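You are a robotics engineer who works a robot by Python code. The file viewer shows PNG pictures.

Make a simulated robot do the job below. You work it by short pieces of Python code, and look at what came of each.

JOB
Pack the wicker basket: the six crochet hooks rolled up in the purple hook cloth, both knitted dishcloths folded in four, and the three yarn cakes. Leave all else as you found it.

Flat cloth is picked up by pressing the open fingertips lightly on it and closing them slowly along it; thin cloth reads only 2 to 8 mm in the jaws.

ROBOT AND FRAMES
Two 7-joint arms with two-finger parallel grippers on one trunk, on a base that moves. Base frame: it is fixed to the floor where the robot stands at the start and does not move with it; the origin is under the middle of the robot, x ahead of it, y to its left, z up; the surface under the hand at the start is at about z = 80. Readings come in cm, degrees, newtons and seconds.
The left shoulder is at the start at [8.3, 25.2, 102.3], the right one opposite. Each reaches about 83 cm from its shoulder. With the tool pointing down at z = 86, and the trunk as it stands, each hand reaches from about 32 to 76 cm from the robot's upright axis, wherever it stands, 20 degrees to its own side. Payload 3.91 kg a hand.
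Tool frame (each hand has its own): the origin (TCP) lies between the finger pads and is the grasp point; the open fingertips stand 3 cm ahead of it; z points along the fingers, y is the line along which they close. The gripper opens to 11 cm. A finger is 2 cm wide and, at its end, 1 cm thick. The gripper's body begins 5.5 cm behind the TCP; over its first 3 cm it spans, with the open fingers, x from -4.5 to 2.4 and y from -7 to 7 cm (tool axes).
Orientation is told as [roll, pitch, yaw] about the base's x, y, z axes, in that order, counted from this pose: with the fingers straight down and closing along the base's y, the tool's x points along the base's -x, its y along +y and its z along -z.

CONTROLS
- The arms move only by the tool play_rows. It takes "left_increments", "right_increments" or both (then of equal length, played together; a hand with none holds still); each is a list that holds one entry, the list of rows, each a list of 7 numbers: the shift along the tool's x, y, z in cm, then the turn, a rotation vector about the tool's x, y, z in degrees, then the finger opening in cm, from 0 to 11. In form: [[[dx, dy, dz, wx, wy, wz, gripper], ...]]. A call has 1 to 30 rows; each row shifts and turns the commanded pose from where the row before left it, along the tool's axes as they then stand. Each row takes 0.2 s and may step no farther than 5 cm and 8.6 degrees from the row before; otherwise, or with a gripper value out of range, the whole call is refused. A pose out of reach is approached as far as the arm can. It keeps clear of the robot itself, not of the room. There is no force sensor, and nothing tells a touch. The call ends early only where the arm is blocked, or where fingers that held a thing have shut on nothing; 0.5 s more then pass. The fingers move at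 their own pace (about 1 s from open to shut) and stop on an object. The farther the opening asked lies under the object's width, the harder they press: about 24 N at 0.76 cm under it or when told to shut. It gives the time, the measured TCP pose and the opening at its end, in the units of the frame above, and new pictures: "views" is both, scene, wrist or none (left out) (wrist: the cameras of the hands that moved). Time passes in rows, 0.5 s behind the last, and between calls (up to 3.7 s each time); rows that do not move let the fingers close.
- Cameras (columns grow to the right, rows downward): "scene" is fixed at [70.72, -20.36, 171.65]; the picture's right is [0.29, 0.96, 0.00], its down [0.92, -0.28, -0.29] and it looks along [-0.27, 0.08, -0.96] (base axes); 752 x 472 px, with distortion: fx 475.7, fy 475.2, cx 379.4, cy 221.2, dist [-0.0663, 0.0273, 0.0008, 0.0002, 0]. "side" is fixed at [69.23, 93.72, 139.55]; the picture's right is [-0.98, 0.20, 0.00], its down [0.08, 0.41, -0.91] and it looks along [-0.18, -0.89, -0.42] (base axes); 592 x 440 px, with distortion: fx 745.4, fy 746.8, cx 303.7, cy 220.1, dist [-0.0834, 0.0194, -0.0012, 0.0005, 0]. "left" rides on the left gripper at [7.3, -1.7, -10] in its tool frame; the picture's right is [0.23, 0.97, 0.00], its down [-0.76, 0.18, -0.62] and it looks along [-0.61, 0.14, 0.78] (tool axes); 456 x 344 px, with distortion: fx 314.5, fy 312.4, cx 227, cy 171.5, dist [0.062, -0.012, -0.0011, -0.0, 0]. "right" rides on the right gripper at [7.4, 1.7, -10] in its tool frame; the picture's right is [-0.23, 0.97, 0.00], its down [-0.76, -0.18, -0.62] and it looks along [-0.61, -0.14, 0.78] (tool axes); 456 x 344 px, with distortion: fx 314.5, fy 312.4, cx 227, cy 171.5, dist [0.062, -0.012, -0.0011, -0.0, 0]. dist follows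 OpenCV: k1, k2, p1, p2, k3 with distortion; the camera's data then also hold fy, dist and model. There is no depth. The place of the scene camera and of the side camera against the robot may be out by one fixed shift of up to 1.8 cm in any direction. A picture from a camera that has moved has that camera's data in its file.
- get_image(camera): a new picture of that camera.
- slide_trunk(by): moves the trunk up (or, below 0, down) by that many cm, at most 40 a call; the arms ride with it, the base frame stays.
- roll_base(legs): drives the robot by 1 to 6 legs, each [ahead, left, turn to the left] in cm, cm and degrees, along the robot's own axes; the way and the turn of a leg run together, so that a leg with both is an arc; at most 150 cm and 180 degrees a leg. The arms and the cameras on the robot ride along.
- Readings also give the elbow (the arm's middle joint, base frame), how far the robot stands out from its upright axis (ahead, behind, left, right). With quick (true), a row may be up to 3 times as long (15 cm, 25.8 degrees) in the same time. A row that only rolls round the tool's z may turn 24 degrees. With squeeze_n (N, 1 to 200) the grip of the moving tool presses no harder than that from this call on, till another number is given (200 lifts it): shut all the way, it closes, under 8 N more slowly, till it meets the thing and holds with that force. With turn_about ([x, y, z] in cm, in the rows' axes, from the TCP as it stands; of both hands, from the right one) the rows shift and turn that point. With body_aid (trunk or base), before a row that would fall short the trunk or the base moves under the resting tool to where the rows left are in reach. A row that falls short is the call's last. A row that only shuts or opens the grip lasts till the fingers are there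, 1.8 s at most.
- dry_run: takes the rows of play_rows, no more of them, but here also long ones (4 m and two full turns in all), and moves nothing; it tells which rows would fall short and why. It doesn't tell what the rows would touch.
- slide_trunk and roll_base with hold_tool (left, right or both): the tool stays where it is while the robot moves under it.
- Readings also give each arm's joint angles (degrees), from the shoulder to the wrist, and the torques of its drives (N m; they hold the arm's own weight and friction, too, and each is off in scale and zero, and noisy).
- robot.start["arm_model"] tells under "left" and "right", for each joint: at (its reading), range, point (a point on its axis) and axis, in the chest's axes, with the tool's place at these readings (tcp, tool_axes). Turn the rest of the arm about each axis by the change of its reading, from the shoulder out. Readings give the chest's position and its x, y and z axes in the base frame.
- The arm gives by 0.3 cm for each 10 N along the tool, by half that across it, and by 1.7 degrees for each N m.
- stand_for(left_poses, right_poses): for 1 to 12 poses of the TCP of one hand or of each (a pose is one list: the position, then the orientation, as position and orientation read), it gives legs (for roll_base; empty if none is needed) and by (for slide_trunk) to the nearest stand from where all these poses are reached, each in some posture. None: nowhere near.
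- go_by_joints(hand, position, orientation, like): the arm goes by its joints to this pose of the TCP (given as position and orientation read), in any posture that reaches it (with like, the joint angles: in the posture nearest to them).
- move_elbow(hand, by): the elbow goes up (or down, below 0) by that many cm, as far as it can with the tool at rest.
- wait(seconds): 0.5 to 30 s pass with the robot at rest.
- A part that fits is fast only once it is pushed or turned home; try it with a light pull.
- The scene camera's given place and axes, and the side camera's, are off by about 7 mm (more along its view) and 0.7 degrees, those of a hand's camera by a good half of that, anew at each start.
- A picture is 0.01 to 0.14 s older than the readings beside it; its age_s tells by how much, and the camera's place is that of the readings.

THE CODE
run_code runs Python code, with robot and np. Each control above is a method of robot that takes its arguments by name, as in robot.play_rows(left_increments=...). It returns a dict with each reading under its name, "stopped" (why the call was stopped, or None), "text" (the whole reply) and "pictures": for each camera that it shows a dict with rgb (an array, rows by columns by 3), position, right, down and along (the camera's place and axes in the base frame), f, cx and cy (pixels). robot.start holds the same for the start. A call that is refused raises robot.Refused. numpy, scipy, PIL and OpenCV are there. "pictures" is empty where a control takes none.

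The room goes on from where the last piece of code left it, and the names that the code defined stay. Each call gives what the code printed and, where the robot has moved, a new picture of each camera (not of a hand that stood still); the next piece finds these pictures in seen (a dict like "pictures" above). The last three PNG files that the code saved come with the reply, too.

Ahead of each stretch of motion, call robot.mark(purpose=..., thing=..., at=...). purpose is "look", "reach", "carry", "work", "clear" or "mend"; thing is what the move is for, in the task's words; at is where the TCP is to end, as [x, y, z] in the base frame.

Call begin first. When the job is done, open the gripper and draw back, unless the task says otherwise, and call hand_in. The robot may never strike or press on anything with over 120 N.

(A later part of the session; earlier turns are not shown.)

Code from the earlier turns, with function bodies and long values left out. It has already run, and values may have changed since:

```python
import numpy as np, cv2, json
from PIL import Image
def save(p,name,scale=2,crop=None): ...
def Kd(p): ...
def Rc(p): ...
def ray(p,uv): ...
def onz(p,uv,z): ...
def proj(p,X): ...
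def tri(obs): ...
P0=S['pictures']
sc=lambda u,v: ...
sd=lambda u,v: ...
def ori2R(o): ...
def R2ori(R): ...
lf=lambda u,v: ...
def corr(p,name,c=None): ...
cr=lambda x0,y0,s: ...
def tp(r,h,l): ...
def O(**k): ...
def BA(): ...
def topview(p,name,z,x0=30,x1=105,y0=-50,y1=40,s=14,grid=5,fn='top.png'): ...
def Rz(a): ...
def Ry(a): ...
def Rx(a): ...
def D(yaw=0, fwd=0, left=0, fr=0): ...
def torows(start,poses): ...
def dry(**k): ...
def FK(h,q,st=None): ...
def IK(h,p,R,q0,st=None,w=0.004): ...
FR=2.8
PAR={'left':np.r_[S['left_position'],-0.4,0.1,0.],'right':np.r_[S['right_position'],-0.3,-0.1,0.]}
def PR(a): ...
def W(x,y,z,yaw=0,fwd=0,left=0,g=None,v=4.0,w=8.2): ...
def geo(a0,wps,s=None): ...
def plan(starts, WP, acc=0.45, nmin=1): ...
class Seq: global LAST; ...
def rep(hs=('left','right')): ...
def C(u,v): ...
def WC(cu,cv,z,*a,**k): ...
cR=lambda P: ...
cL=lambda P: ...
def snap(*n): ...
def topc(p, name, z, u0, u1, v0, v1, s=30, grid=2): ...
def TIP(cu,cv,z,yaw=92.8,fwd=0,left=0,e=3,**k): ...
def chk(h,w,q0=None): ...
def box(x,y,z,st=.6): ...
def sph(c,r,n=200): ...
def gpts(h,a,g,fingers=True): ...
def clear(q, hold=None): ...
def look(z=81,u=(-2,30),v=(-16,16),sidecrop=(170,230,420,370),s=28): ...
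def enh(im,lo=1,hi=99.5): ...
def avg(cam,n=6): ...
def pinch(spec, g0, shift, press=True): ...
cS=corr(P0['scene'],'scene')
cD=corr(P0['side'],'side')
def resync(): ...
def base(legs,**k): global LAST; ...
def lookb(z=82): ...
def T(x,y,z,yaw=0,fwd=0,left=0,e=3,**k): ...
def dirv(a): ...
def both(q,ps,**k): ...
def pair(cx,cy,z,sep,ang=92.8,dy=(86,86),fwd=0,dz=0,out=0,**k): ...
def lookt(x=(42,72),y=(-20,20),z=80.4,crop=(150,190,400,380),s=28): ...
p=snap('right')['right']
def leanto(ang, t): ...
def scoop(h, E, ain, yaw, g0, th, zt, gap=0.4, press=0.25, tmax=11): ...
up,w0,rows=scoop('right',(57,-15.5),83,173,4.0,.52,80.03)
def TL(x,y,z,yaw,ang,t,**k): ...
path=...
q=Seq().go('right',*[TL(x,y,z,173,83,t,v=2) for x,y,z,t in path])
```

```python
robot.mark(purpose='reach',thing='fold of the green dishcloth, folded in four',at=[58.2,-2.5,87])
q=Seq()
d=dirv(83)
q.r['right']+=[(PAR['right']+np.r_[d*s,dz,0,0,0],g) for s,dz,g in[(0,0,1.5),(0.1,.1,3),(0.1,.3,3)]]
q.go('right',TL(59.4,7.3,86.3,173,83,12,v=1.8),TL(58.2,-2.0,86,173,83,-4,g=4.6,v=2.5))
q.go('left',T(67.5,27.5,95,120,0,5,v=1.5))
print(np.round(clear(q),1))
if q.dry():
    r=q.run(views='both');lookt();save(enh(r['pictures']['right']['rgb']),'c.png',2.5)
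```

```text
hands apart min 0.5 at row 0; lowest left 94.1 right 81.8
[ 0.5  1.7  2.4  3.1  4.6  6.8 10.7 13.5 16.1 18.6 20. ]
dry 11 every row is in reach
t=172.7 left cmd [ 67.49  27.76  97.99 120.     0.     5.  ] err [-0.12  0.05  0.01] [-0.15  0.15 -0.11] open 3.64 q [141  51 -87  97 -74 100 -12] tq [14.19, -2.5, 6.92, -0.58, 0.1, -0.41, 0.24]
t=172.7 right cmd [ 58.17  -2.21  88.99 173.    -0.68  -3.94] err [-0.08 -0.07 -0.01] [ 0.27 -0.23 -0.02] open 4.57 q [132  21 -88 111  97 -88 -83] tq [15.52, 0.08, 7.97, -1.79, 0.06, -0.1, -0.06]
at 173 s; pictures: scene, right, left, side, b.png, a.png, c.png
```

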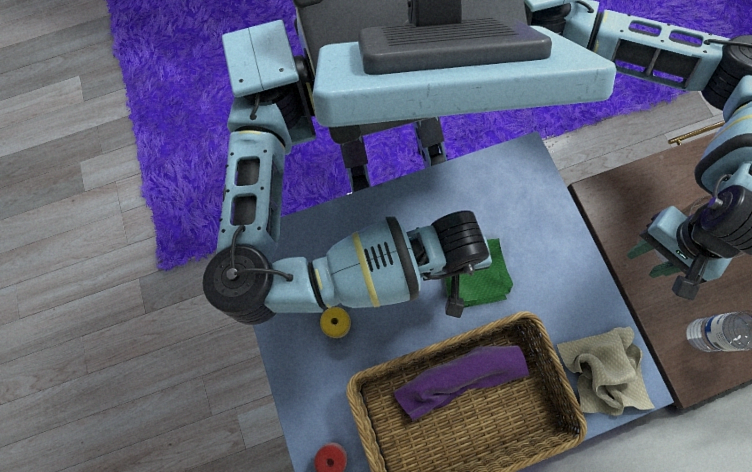

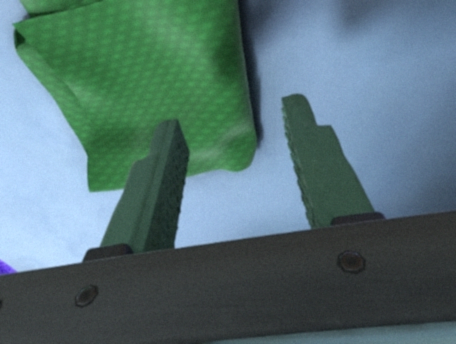

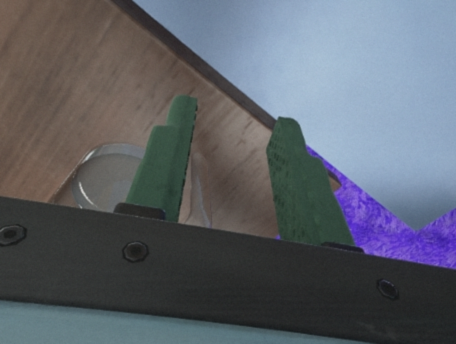

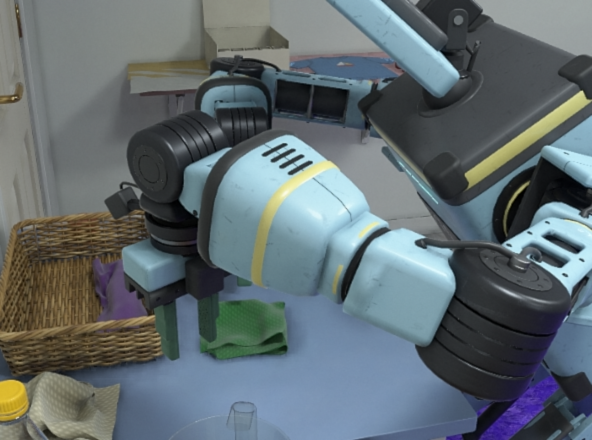

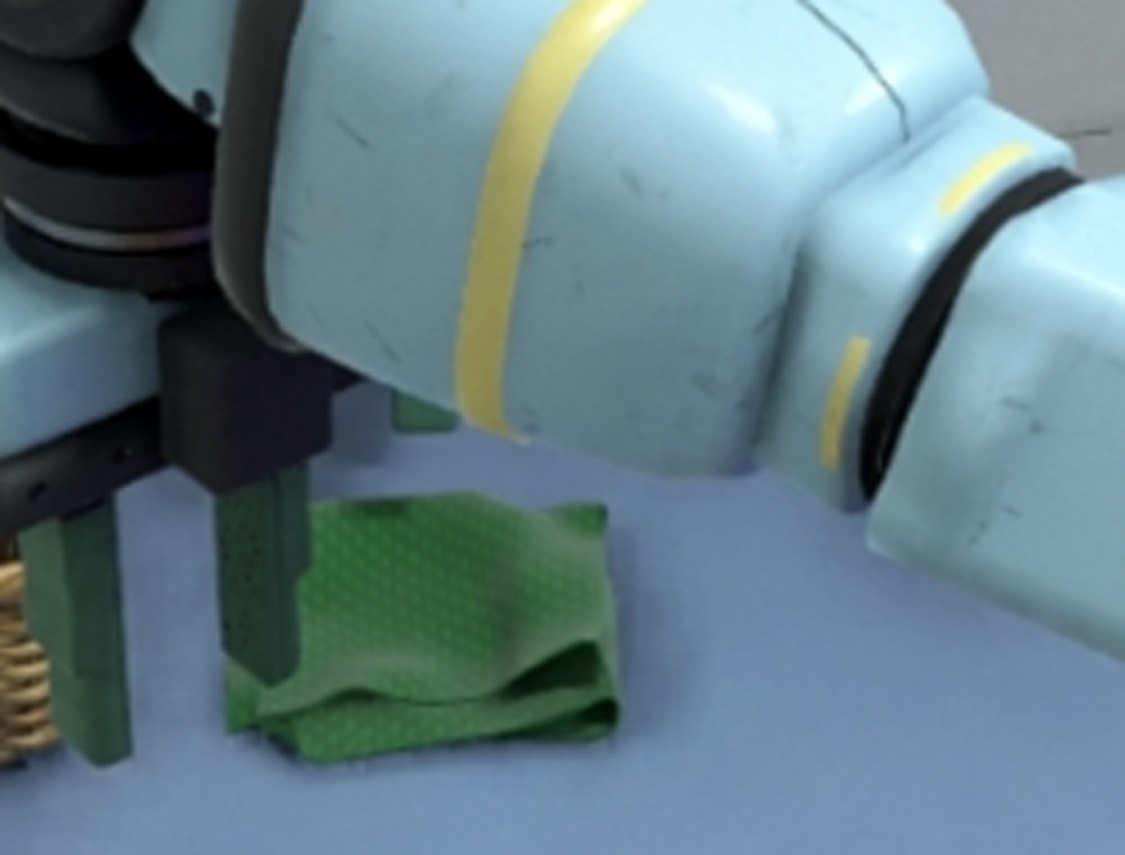

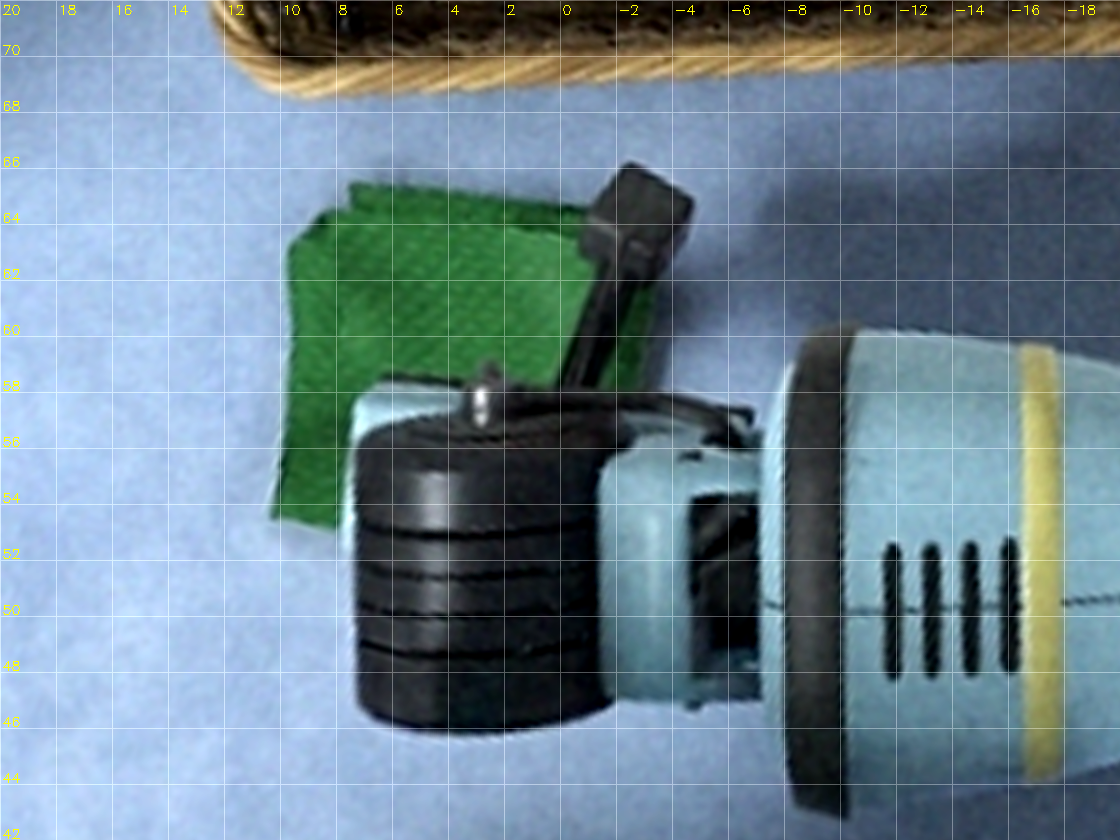

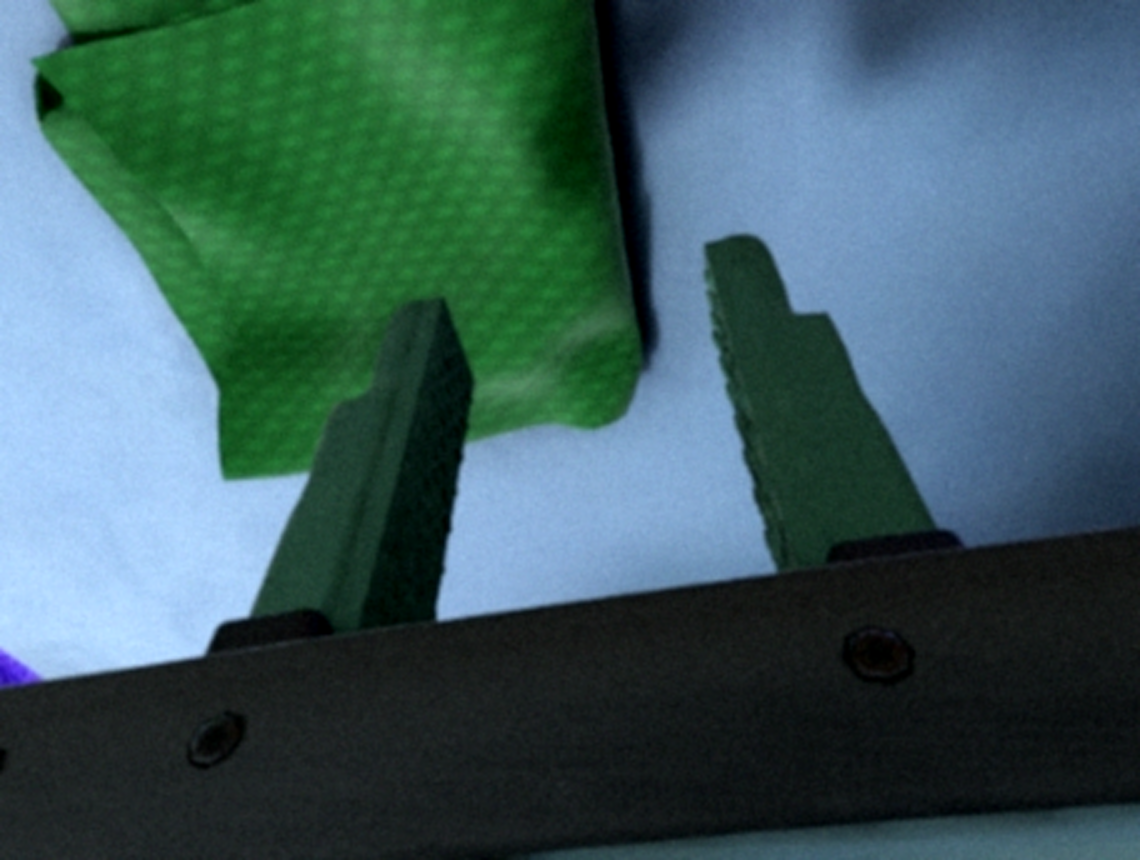

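```python
p=snap('right','left','side','scene')
Image.fromarray(enh(topview(p['right'],'right',81.2,50,66,-8,12,s=45,grid=1,fn=None))).save('a.png')
save(enh(P0['scene']['rgb'][170:380,600:752]),'b.png',5)
print('jug base',onz(cS,(680,245),80),'rim near point',tri([(cS,(690,222)),(cD,(215,415))]))
print('bottle base',onz(cS,(705,333),80))
for uv in[(520,240),(545,275),(560,292),(590,320)]:
    o,v=ray(cD,uv);print(uv,o+v*(0-o[1])/v[1])
```

```text
jug base [65.61 46.04 80.  ] rim near point (array([64.44, 39.13, 94.84]), [1.2, 1.2])
bottle base [83.09 42.68 80.  ]
(520, 240) [15.26  0.   89.19]
(545, 275) [ 9.95  0.   82.46]
(560, 292) [ 6.7   0.   78.95]
(590, 320) [ 0.02  0.   72.74]
at 173 s; pictures: a.png, b.png
```

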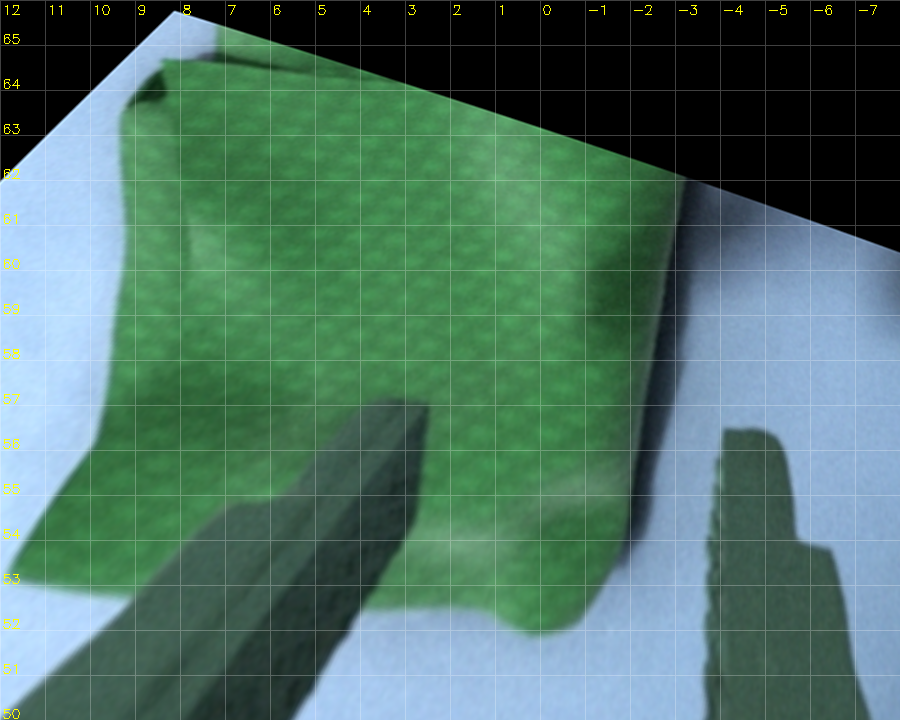

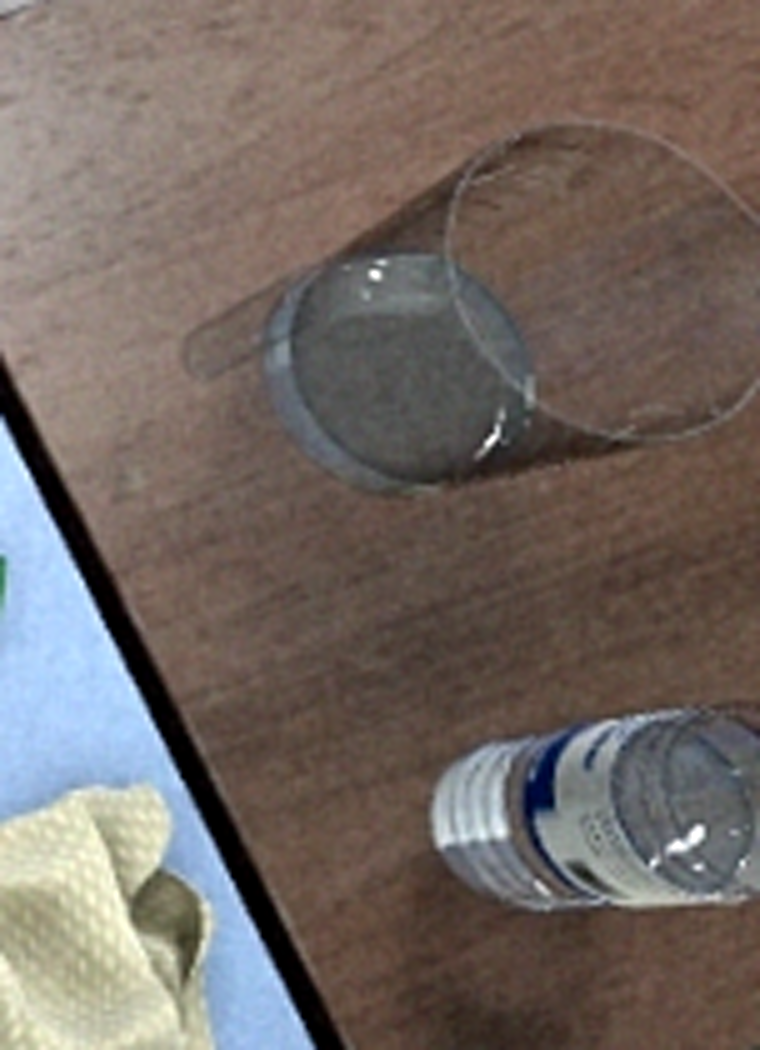

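```python
up,w0,rows=scoop('right',(58.3,-2.65),81,171,4.0,1.0,80.03,gap=.5,press=.15,tmax=15)
robot.mark(purpose='reach',thing='fold of the green dishcloth, folded in four',at=list(w0['a'][:3]))
up['a']=up['a']+[0,0,1,0,0,0]
q=Seq().go('right',up,w0)
if q.dry():
    r=q.run();q=Seq();q.r['right']=rows;r=q.run(views='both')
    lookt();save(enh(r['pictures']['right']['rgb'][0:260,0:400]),'c.png',3)
```

```text
dry 6 every row is in reach
t=174.1 right cmd [ 58.44  -1.77  83.39 171.    -2.41 -11.52] err [-0.07  0.01  0.22] [-0.09 -0.17  0.06] open 3.94 q [124  25 -89 114  88 -79 -82] tq [14.19, -0.43, 6.08, -0.49, 0.0, -0.04, -0.12]
t=177.6 right cmd [ 58.69  -0.21  83.69 171.    -3.07 -14.68] err [-0.08 -0.01  0.07] [ 0.17 -0.29  0.11] open 0.53 q [123  24 -89 114  87 -76 -82] tq [15.72, 0.3, 7.53, 0.12, 0.03, 0.09, -0.11]
at 178 s; pictures: scene, right, side, b.png, a.png, c.png
```

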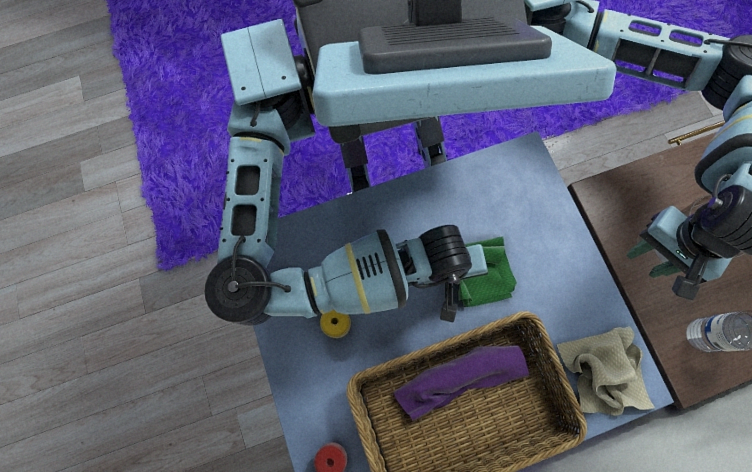

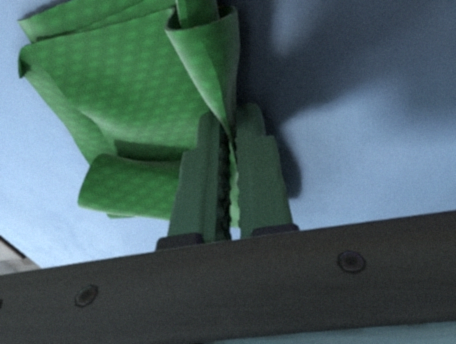

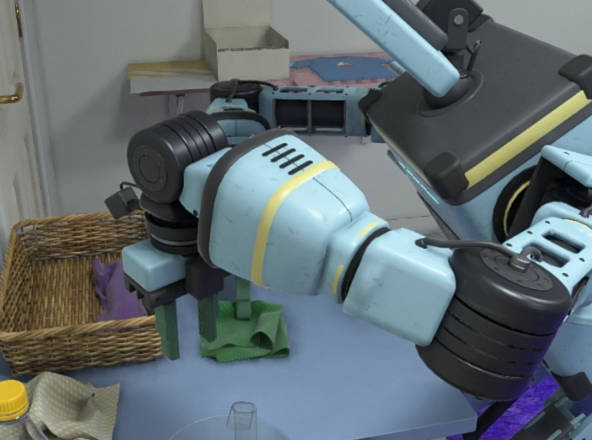

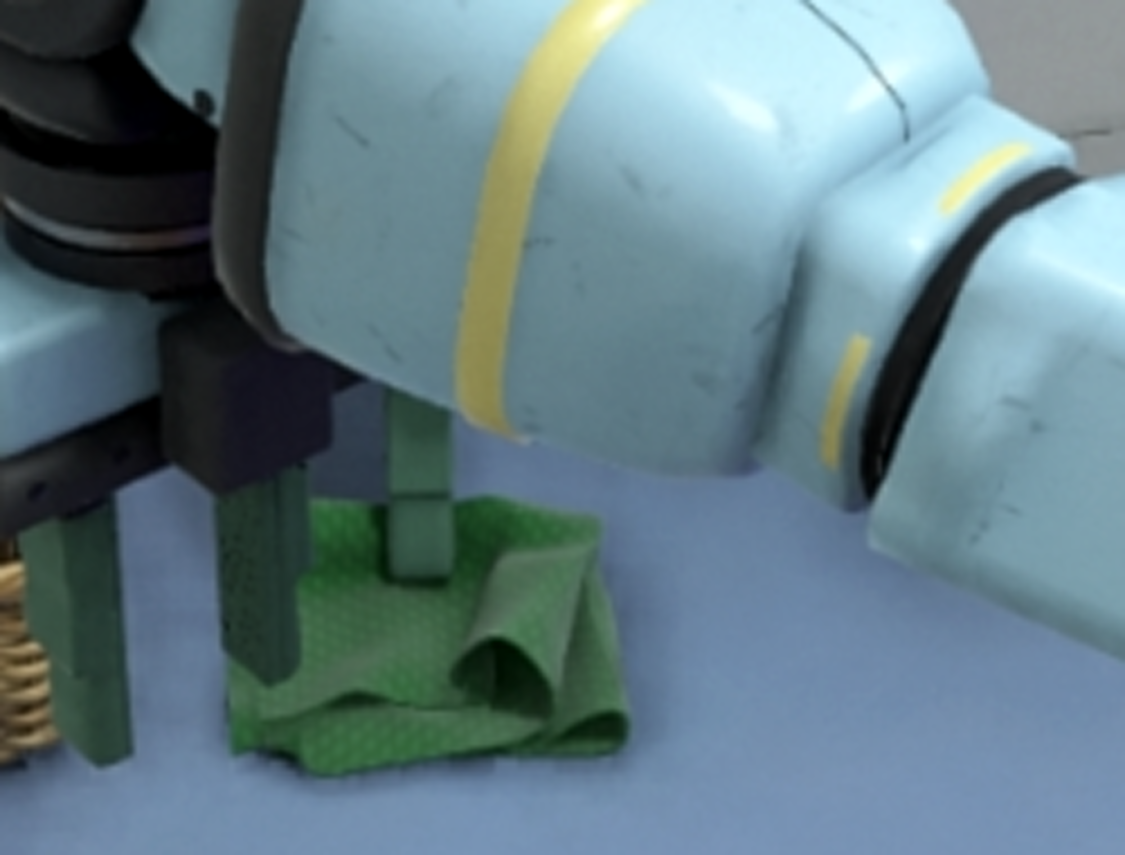

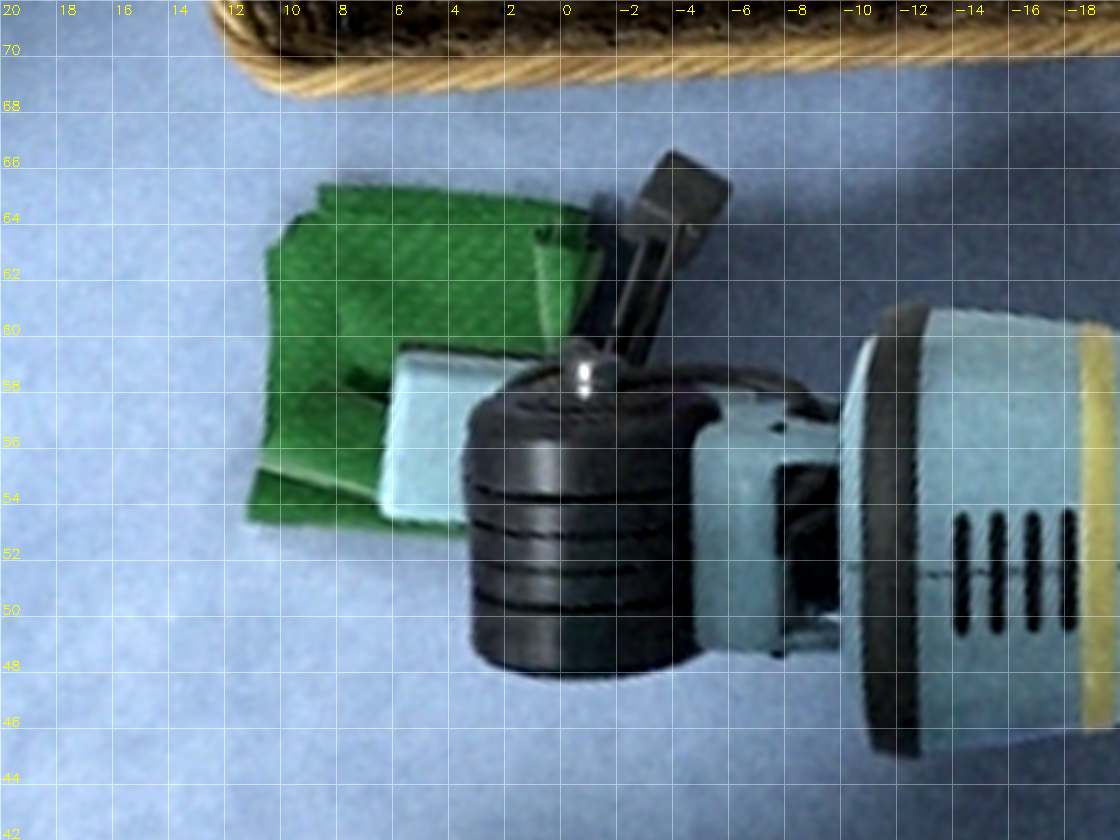

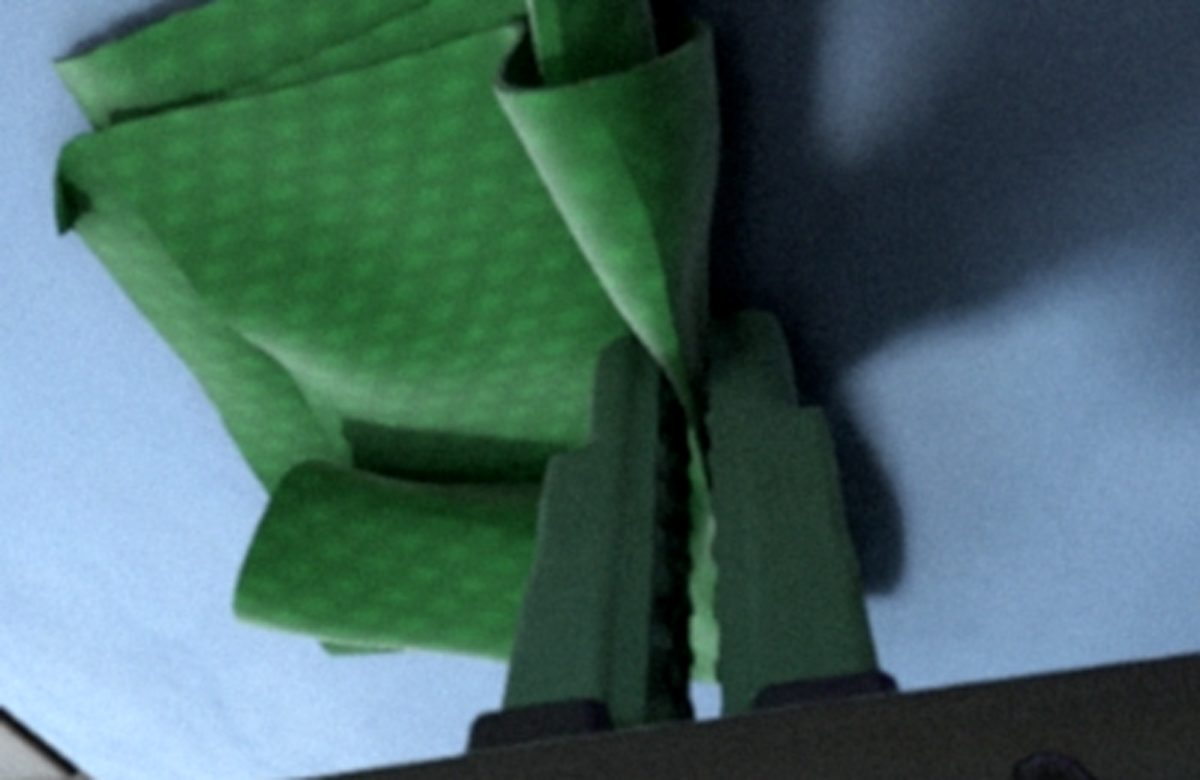

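```python
robot.mark(purpose='carry',thing='green dishcloth, folded in four, to the basket',at=[85.5,-7,85.5])
q=Seq().go('right',TL(58.9,1.3,84,171,81,-15,v=1.5),TL(60,4,91,174,84,-20,v=2.5),TL(63,4,99,180,90,-25,v=3))
if min(clear(q))>1 and q.dry():
    r=q.run(views='both');lookt(crop=(150,150,400,380));save(enh(r['pictures']['right']['rgb']),'c.png',2.5)
```

```text
hands apart min 15.9 at row 6; lowest left 94.8 right 81.2
dry 10 every row is in reach
t=180.0 right cmd [ 63.     2.73 101.72 180.    -1.22 -24.97] err [-0.12  0.06  0.03] [-0.1  -0.06  0.04] open 0.37 q [ 134   19  -73   95  106  -84 -100] tq [17.92, 0.1, 8.01, -1.21, -0.04, 0.46, -0.02]
at 180 s; pictures: scene, right, side, b.png, a.png, c.png
```

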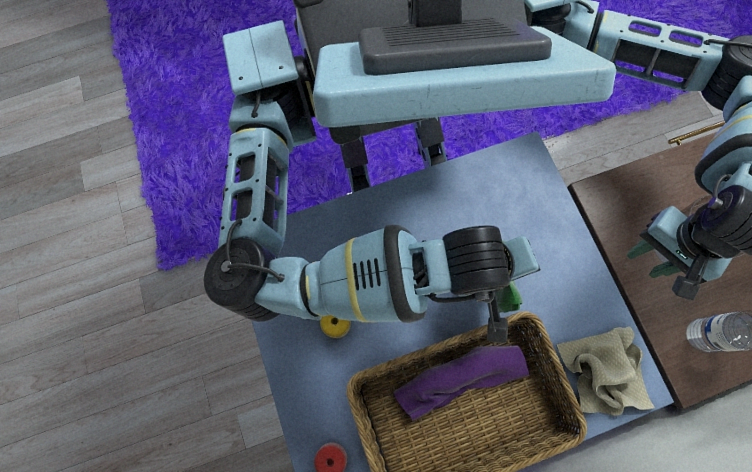

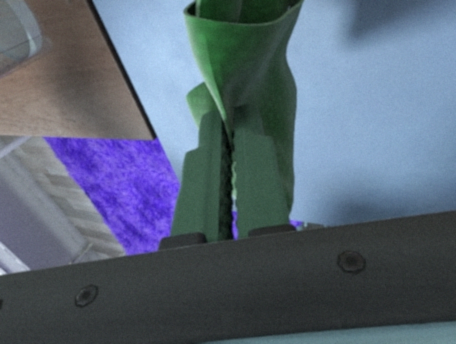

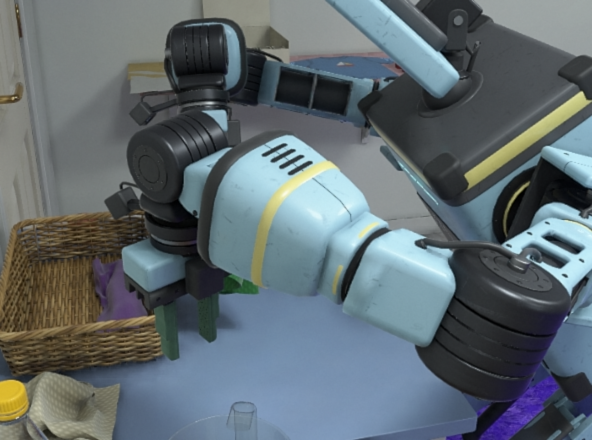

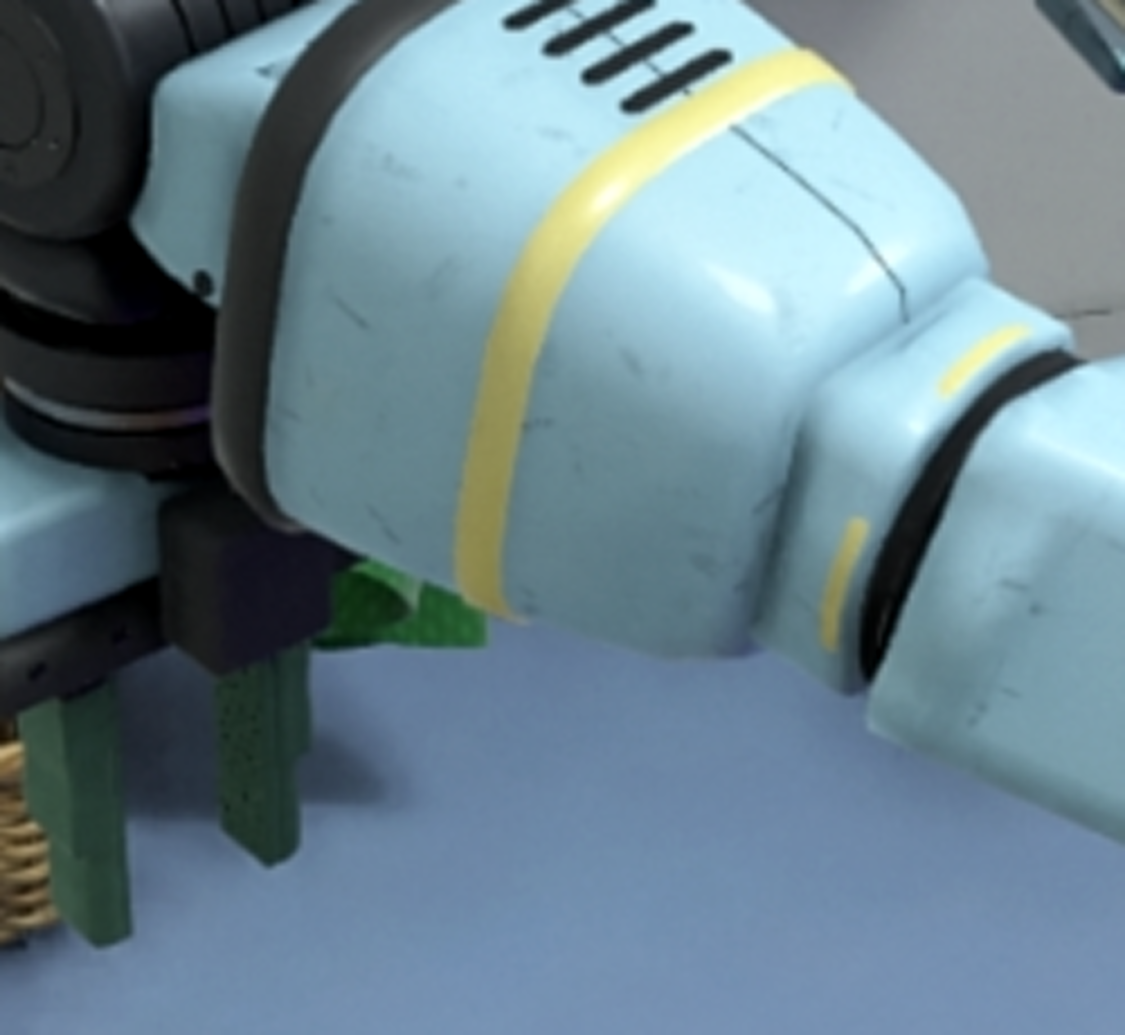

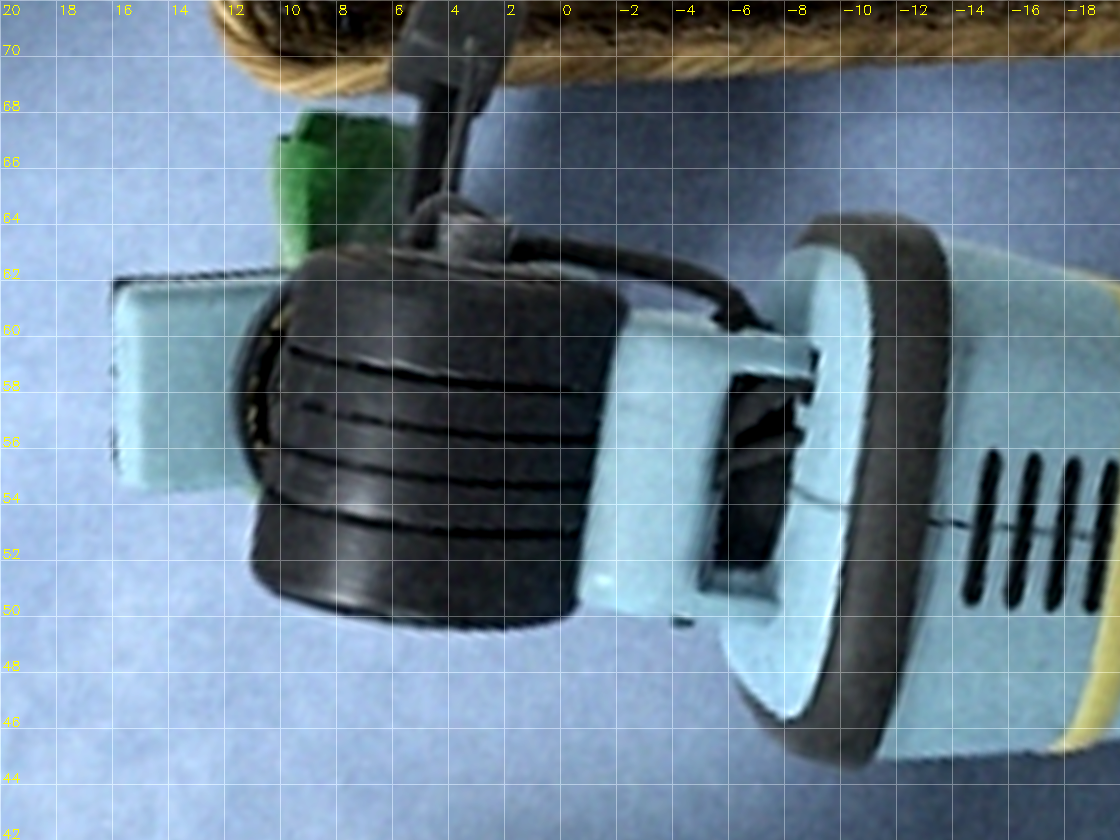

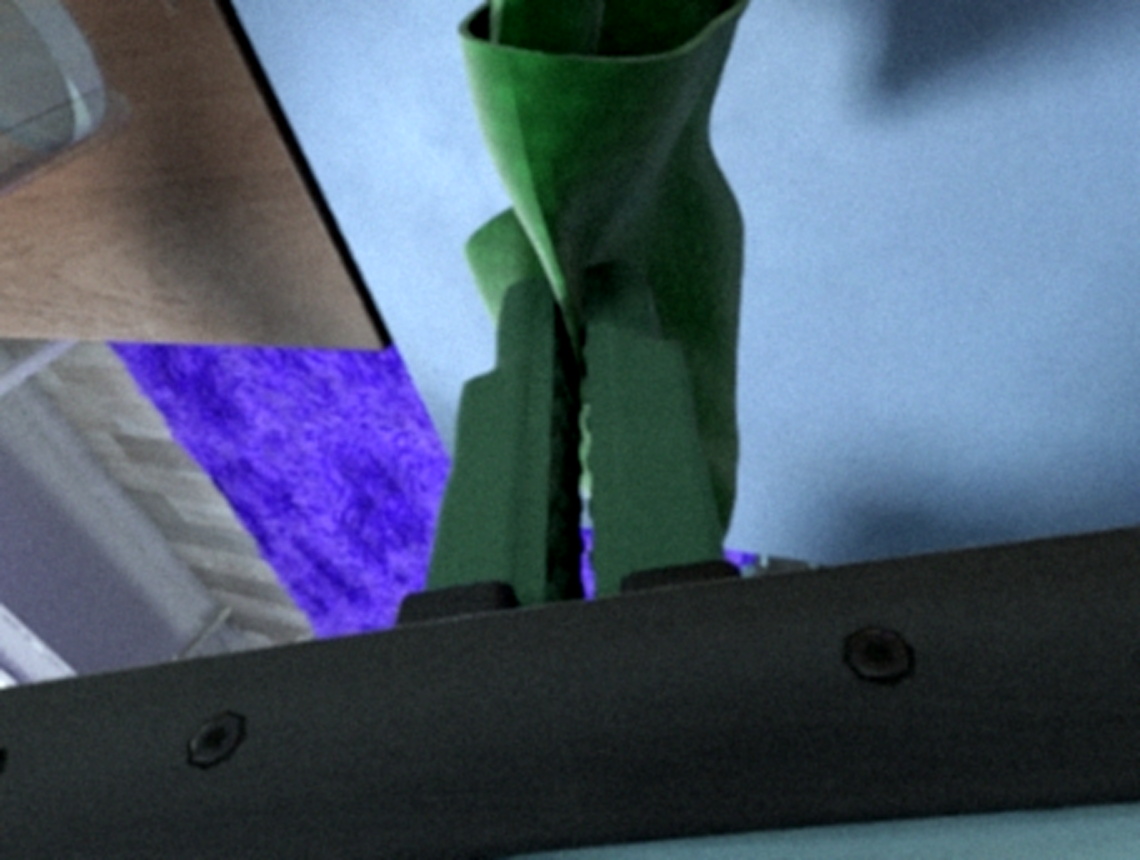

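```python
import inspect
p=snap('side','scene','right','left')
save(p['scene'],'a.png',1.8);save(p['side'],'b.png',2.2);save(p['right'],'c.png',2)
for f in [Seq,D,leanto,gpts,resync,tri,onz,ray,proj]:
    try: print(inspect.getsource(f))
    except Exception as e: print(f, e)
```

```text
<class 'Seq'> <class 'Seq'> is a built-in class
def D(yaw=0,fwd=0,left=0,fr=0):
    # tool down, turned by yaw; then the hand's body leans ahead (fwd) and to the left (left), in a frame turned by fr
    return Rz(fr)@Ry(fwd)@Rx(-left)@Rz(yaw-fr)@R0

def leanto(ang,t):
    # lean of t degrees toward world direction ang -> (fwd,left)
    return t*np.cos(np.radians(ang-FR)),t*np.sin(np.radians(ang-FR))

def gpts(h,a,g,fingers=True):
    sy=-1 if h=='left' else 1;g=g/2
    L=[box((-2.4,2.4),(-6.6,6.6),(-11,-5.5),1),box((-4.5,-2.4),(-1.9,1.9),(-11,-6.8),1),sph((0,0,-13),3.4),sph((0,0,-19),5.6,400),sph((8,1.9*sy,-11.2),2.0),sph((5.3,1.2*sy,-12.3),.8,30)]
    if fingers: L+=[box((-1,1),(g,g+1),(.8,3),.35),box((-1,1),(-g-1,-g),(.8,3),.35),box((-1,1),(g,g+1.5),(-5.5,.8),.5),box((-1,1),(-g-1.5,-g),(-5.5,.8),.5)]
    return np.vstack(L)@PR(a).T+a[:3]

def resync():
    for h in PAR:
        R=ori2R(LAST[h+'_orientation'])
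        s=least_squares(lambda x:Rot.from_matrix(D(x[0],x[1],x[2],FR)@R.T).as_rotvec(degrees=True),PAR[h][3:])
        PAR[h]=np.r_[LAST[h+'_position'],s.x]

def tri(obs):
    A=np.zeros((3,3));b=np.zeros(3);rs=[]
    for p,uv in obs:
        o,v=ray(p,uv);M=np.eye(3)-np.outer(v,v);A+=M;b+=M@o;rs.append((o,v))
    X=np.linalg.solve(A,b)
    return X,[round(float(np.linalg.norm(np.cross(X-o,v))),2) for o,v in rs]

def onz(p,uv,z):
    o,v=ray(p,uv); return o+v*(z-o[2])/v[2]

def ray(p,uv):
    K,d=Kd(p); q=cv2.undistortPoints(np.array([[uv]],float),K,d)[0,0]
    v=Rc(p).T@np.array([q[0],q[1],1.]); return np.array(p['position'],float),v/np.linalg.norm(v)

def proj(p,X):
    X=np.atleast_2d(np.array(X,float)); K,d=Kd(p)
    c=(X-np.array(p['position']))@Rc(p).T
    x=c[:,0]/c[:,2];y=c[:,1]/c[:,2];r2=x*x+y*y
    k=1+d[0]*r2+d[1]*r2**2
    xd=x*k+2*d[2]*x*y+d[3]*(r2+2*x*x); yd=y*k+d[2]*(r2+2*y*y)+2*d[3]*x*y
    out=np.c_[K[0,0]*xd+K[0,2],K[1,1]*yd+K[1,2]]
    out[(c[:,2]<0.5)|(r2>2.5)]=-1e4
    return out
at 181 s; pictures: a.png, b.png, c.png
```

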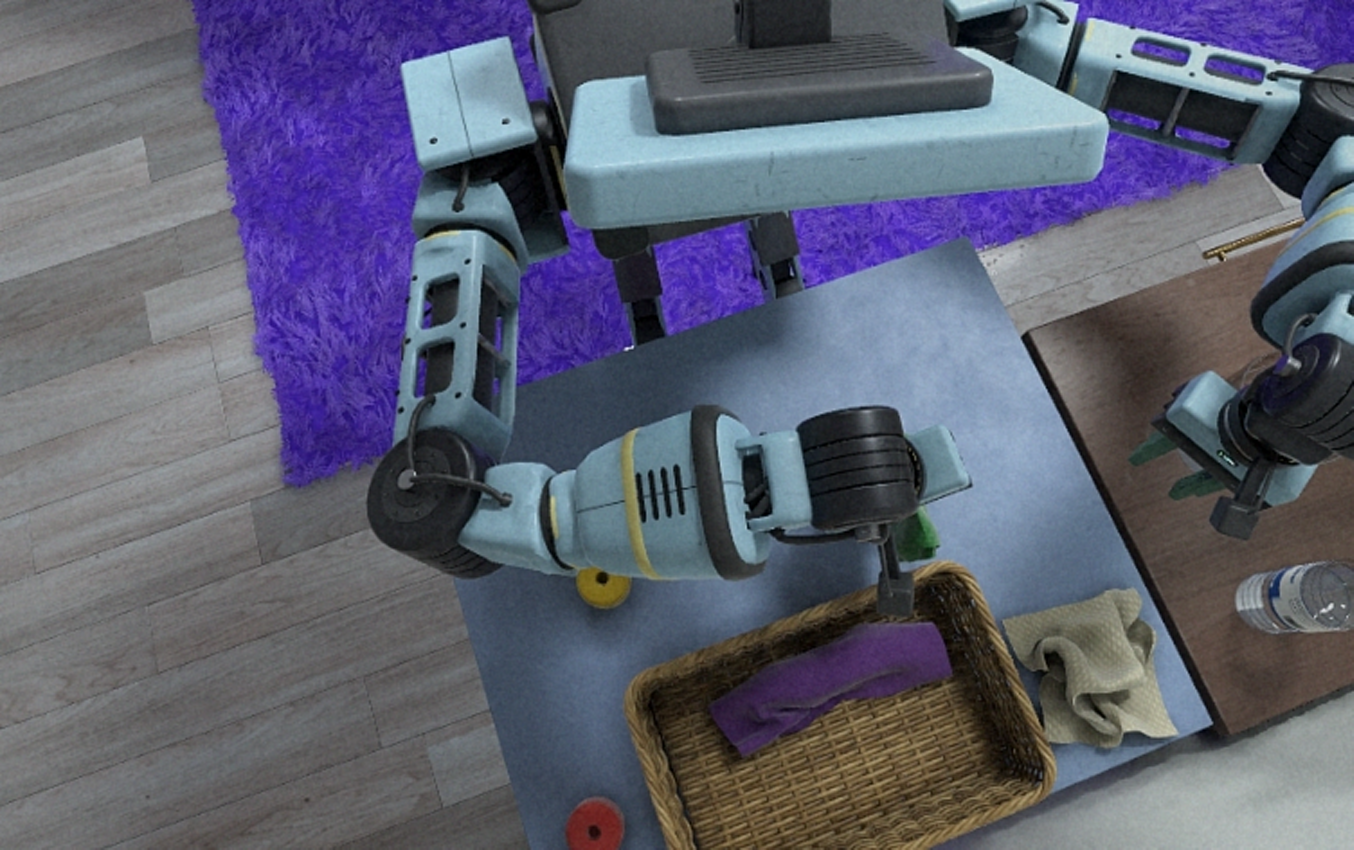

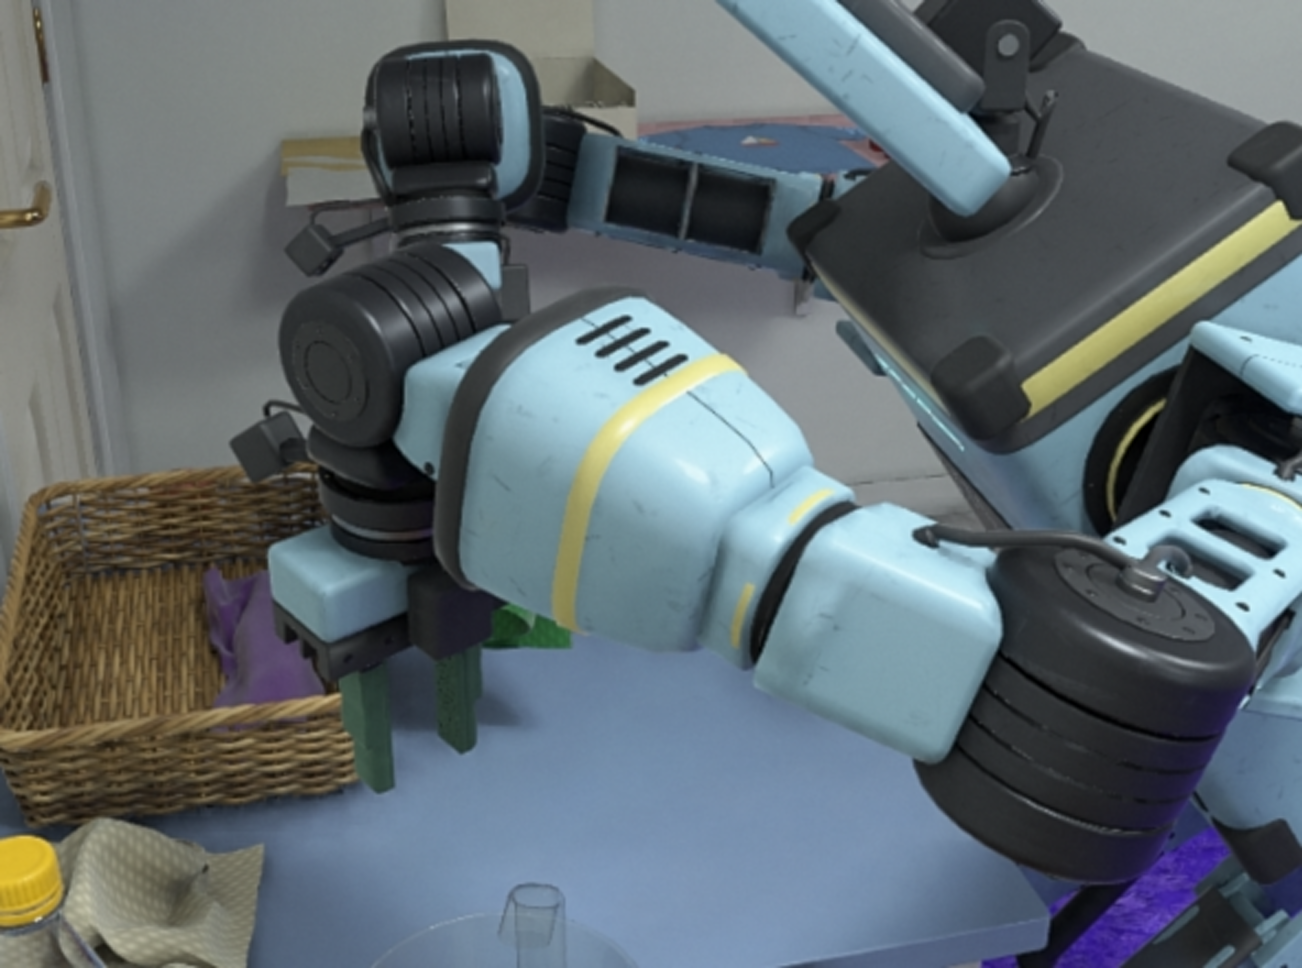

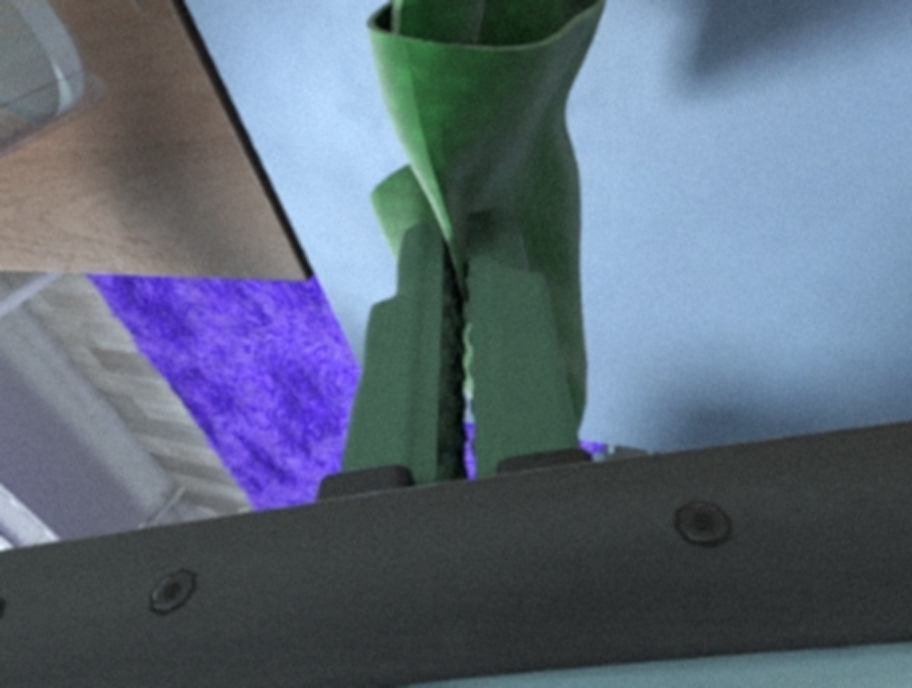

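```python
p=lookb(81)
save(enh(avg('right')['rgb']),'c.png',2)
print([k for k in Seq.__dict__])
```

```text
['__module__', '__firstlineno__', '__init__', 'cur', 'sync', 'go', 'both', 'hold', 'ramp', 'dry', 'run', '__static_attributes__', '__dict__', '__weakref__', '__doc__']
at 181 s; pictures: b.png, a.png, c.png
```

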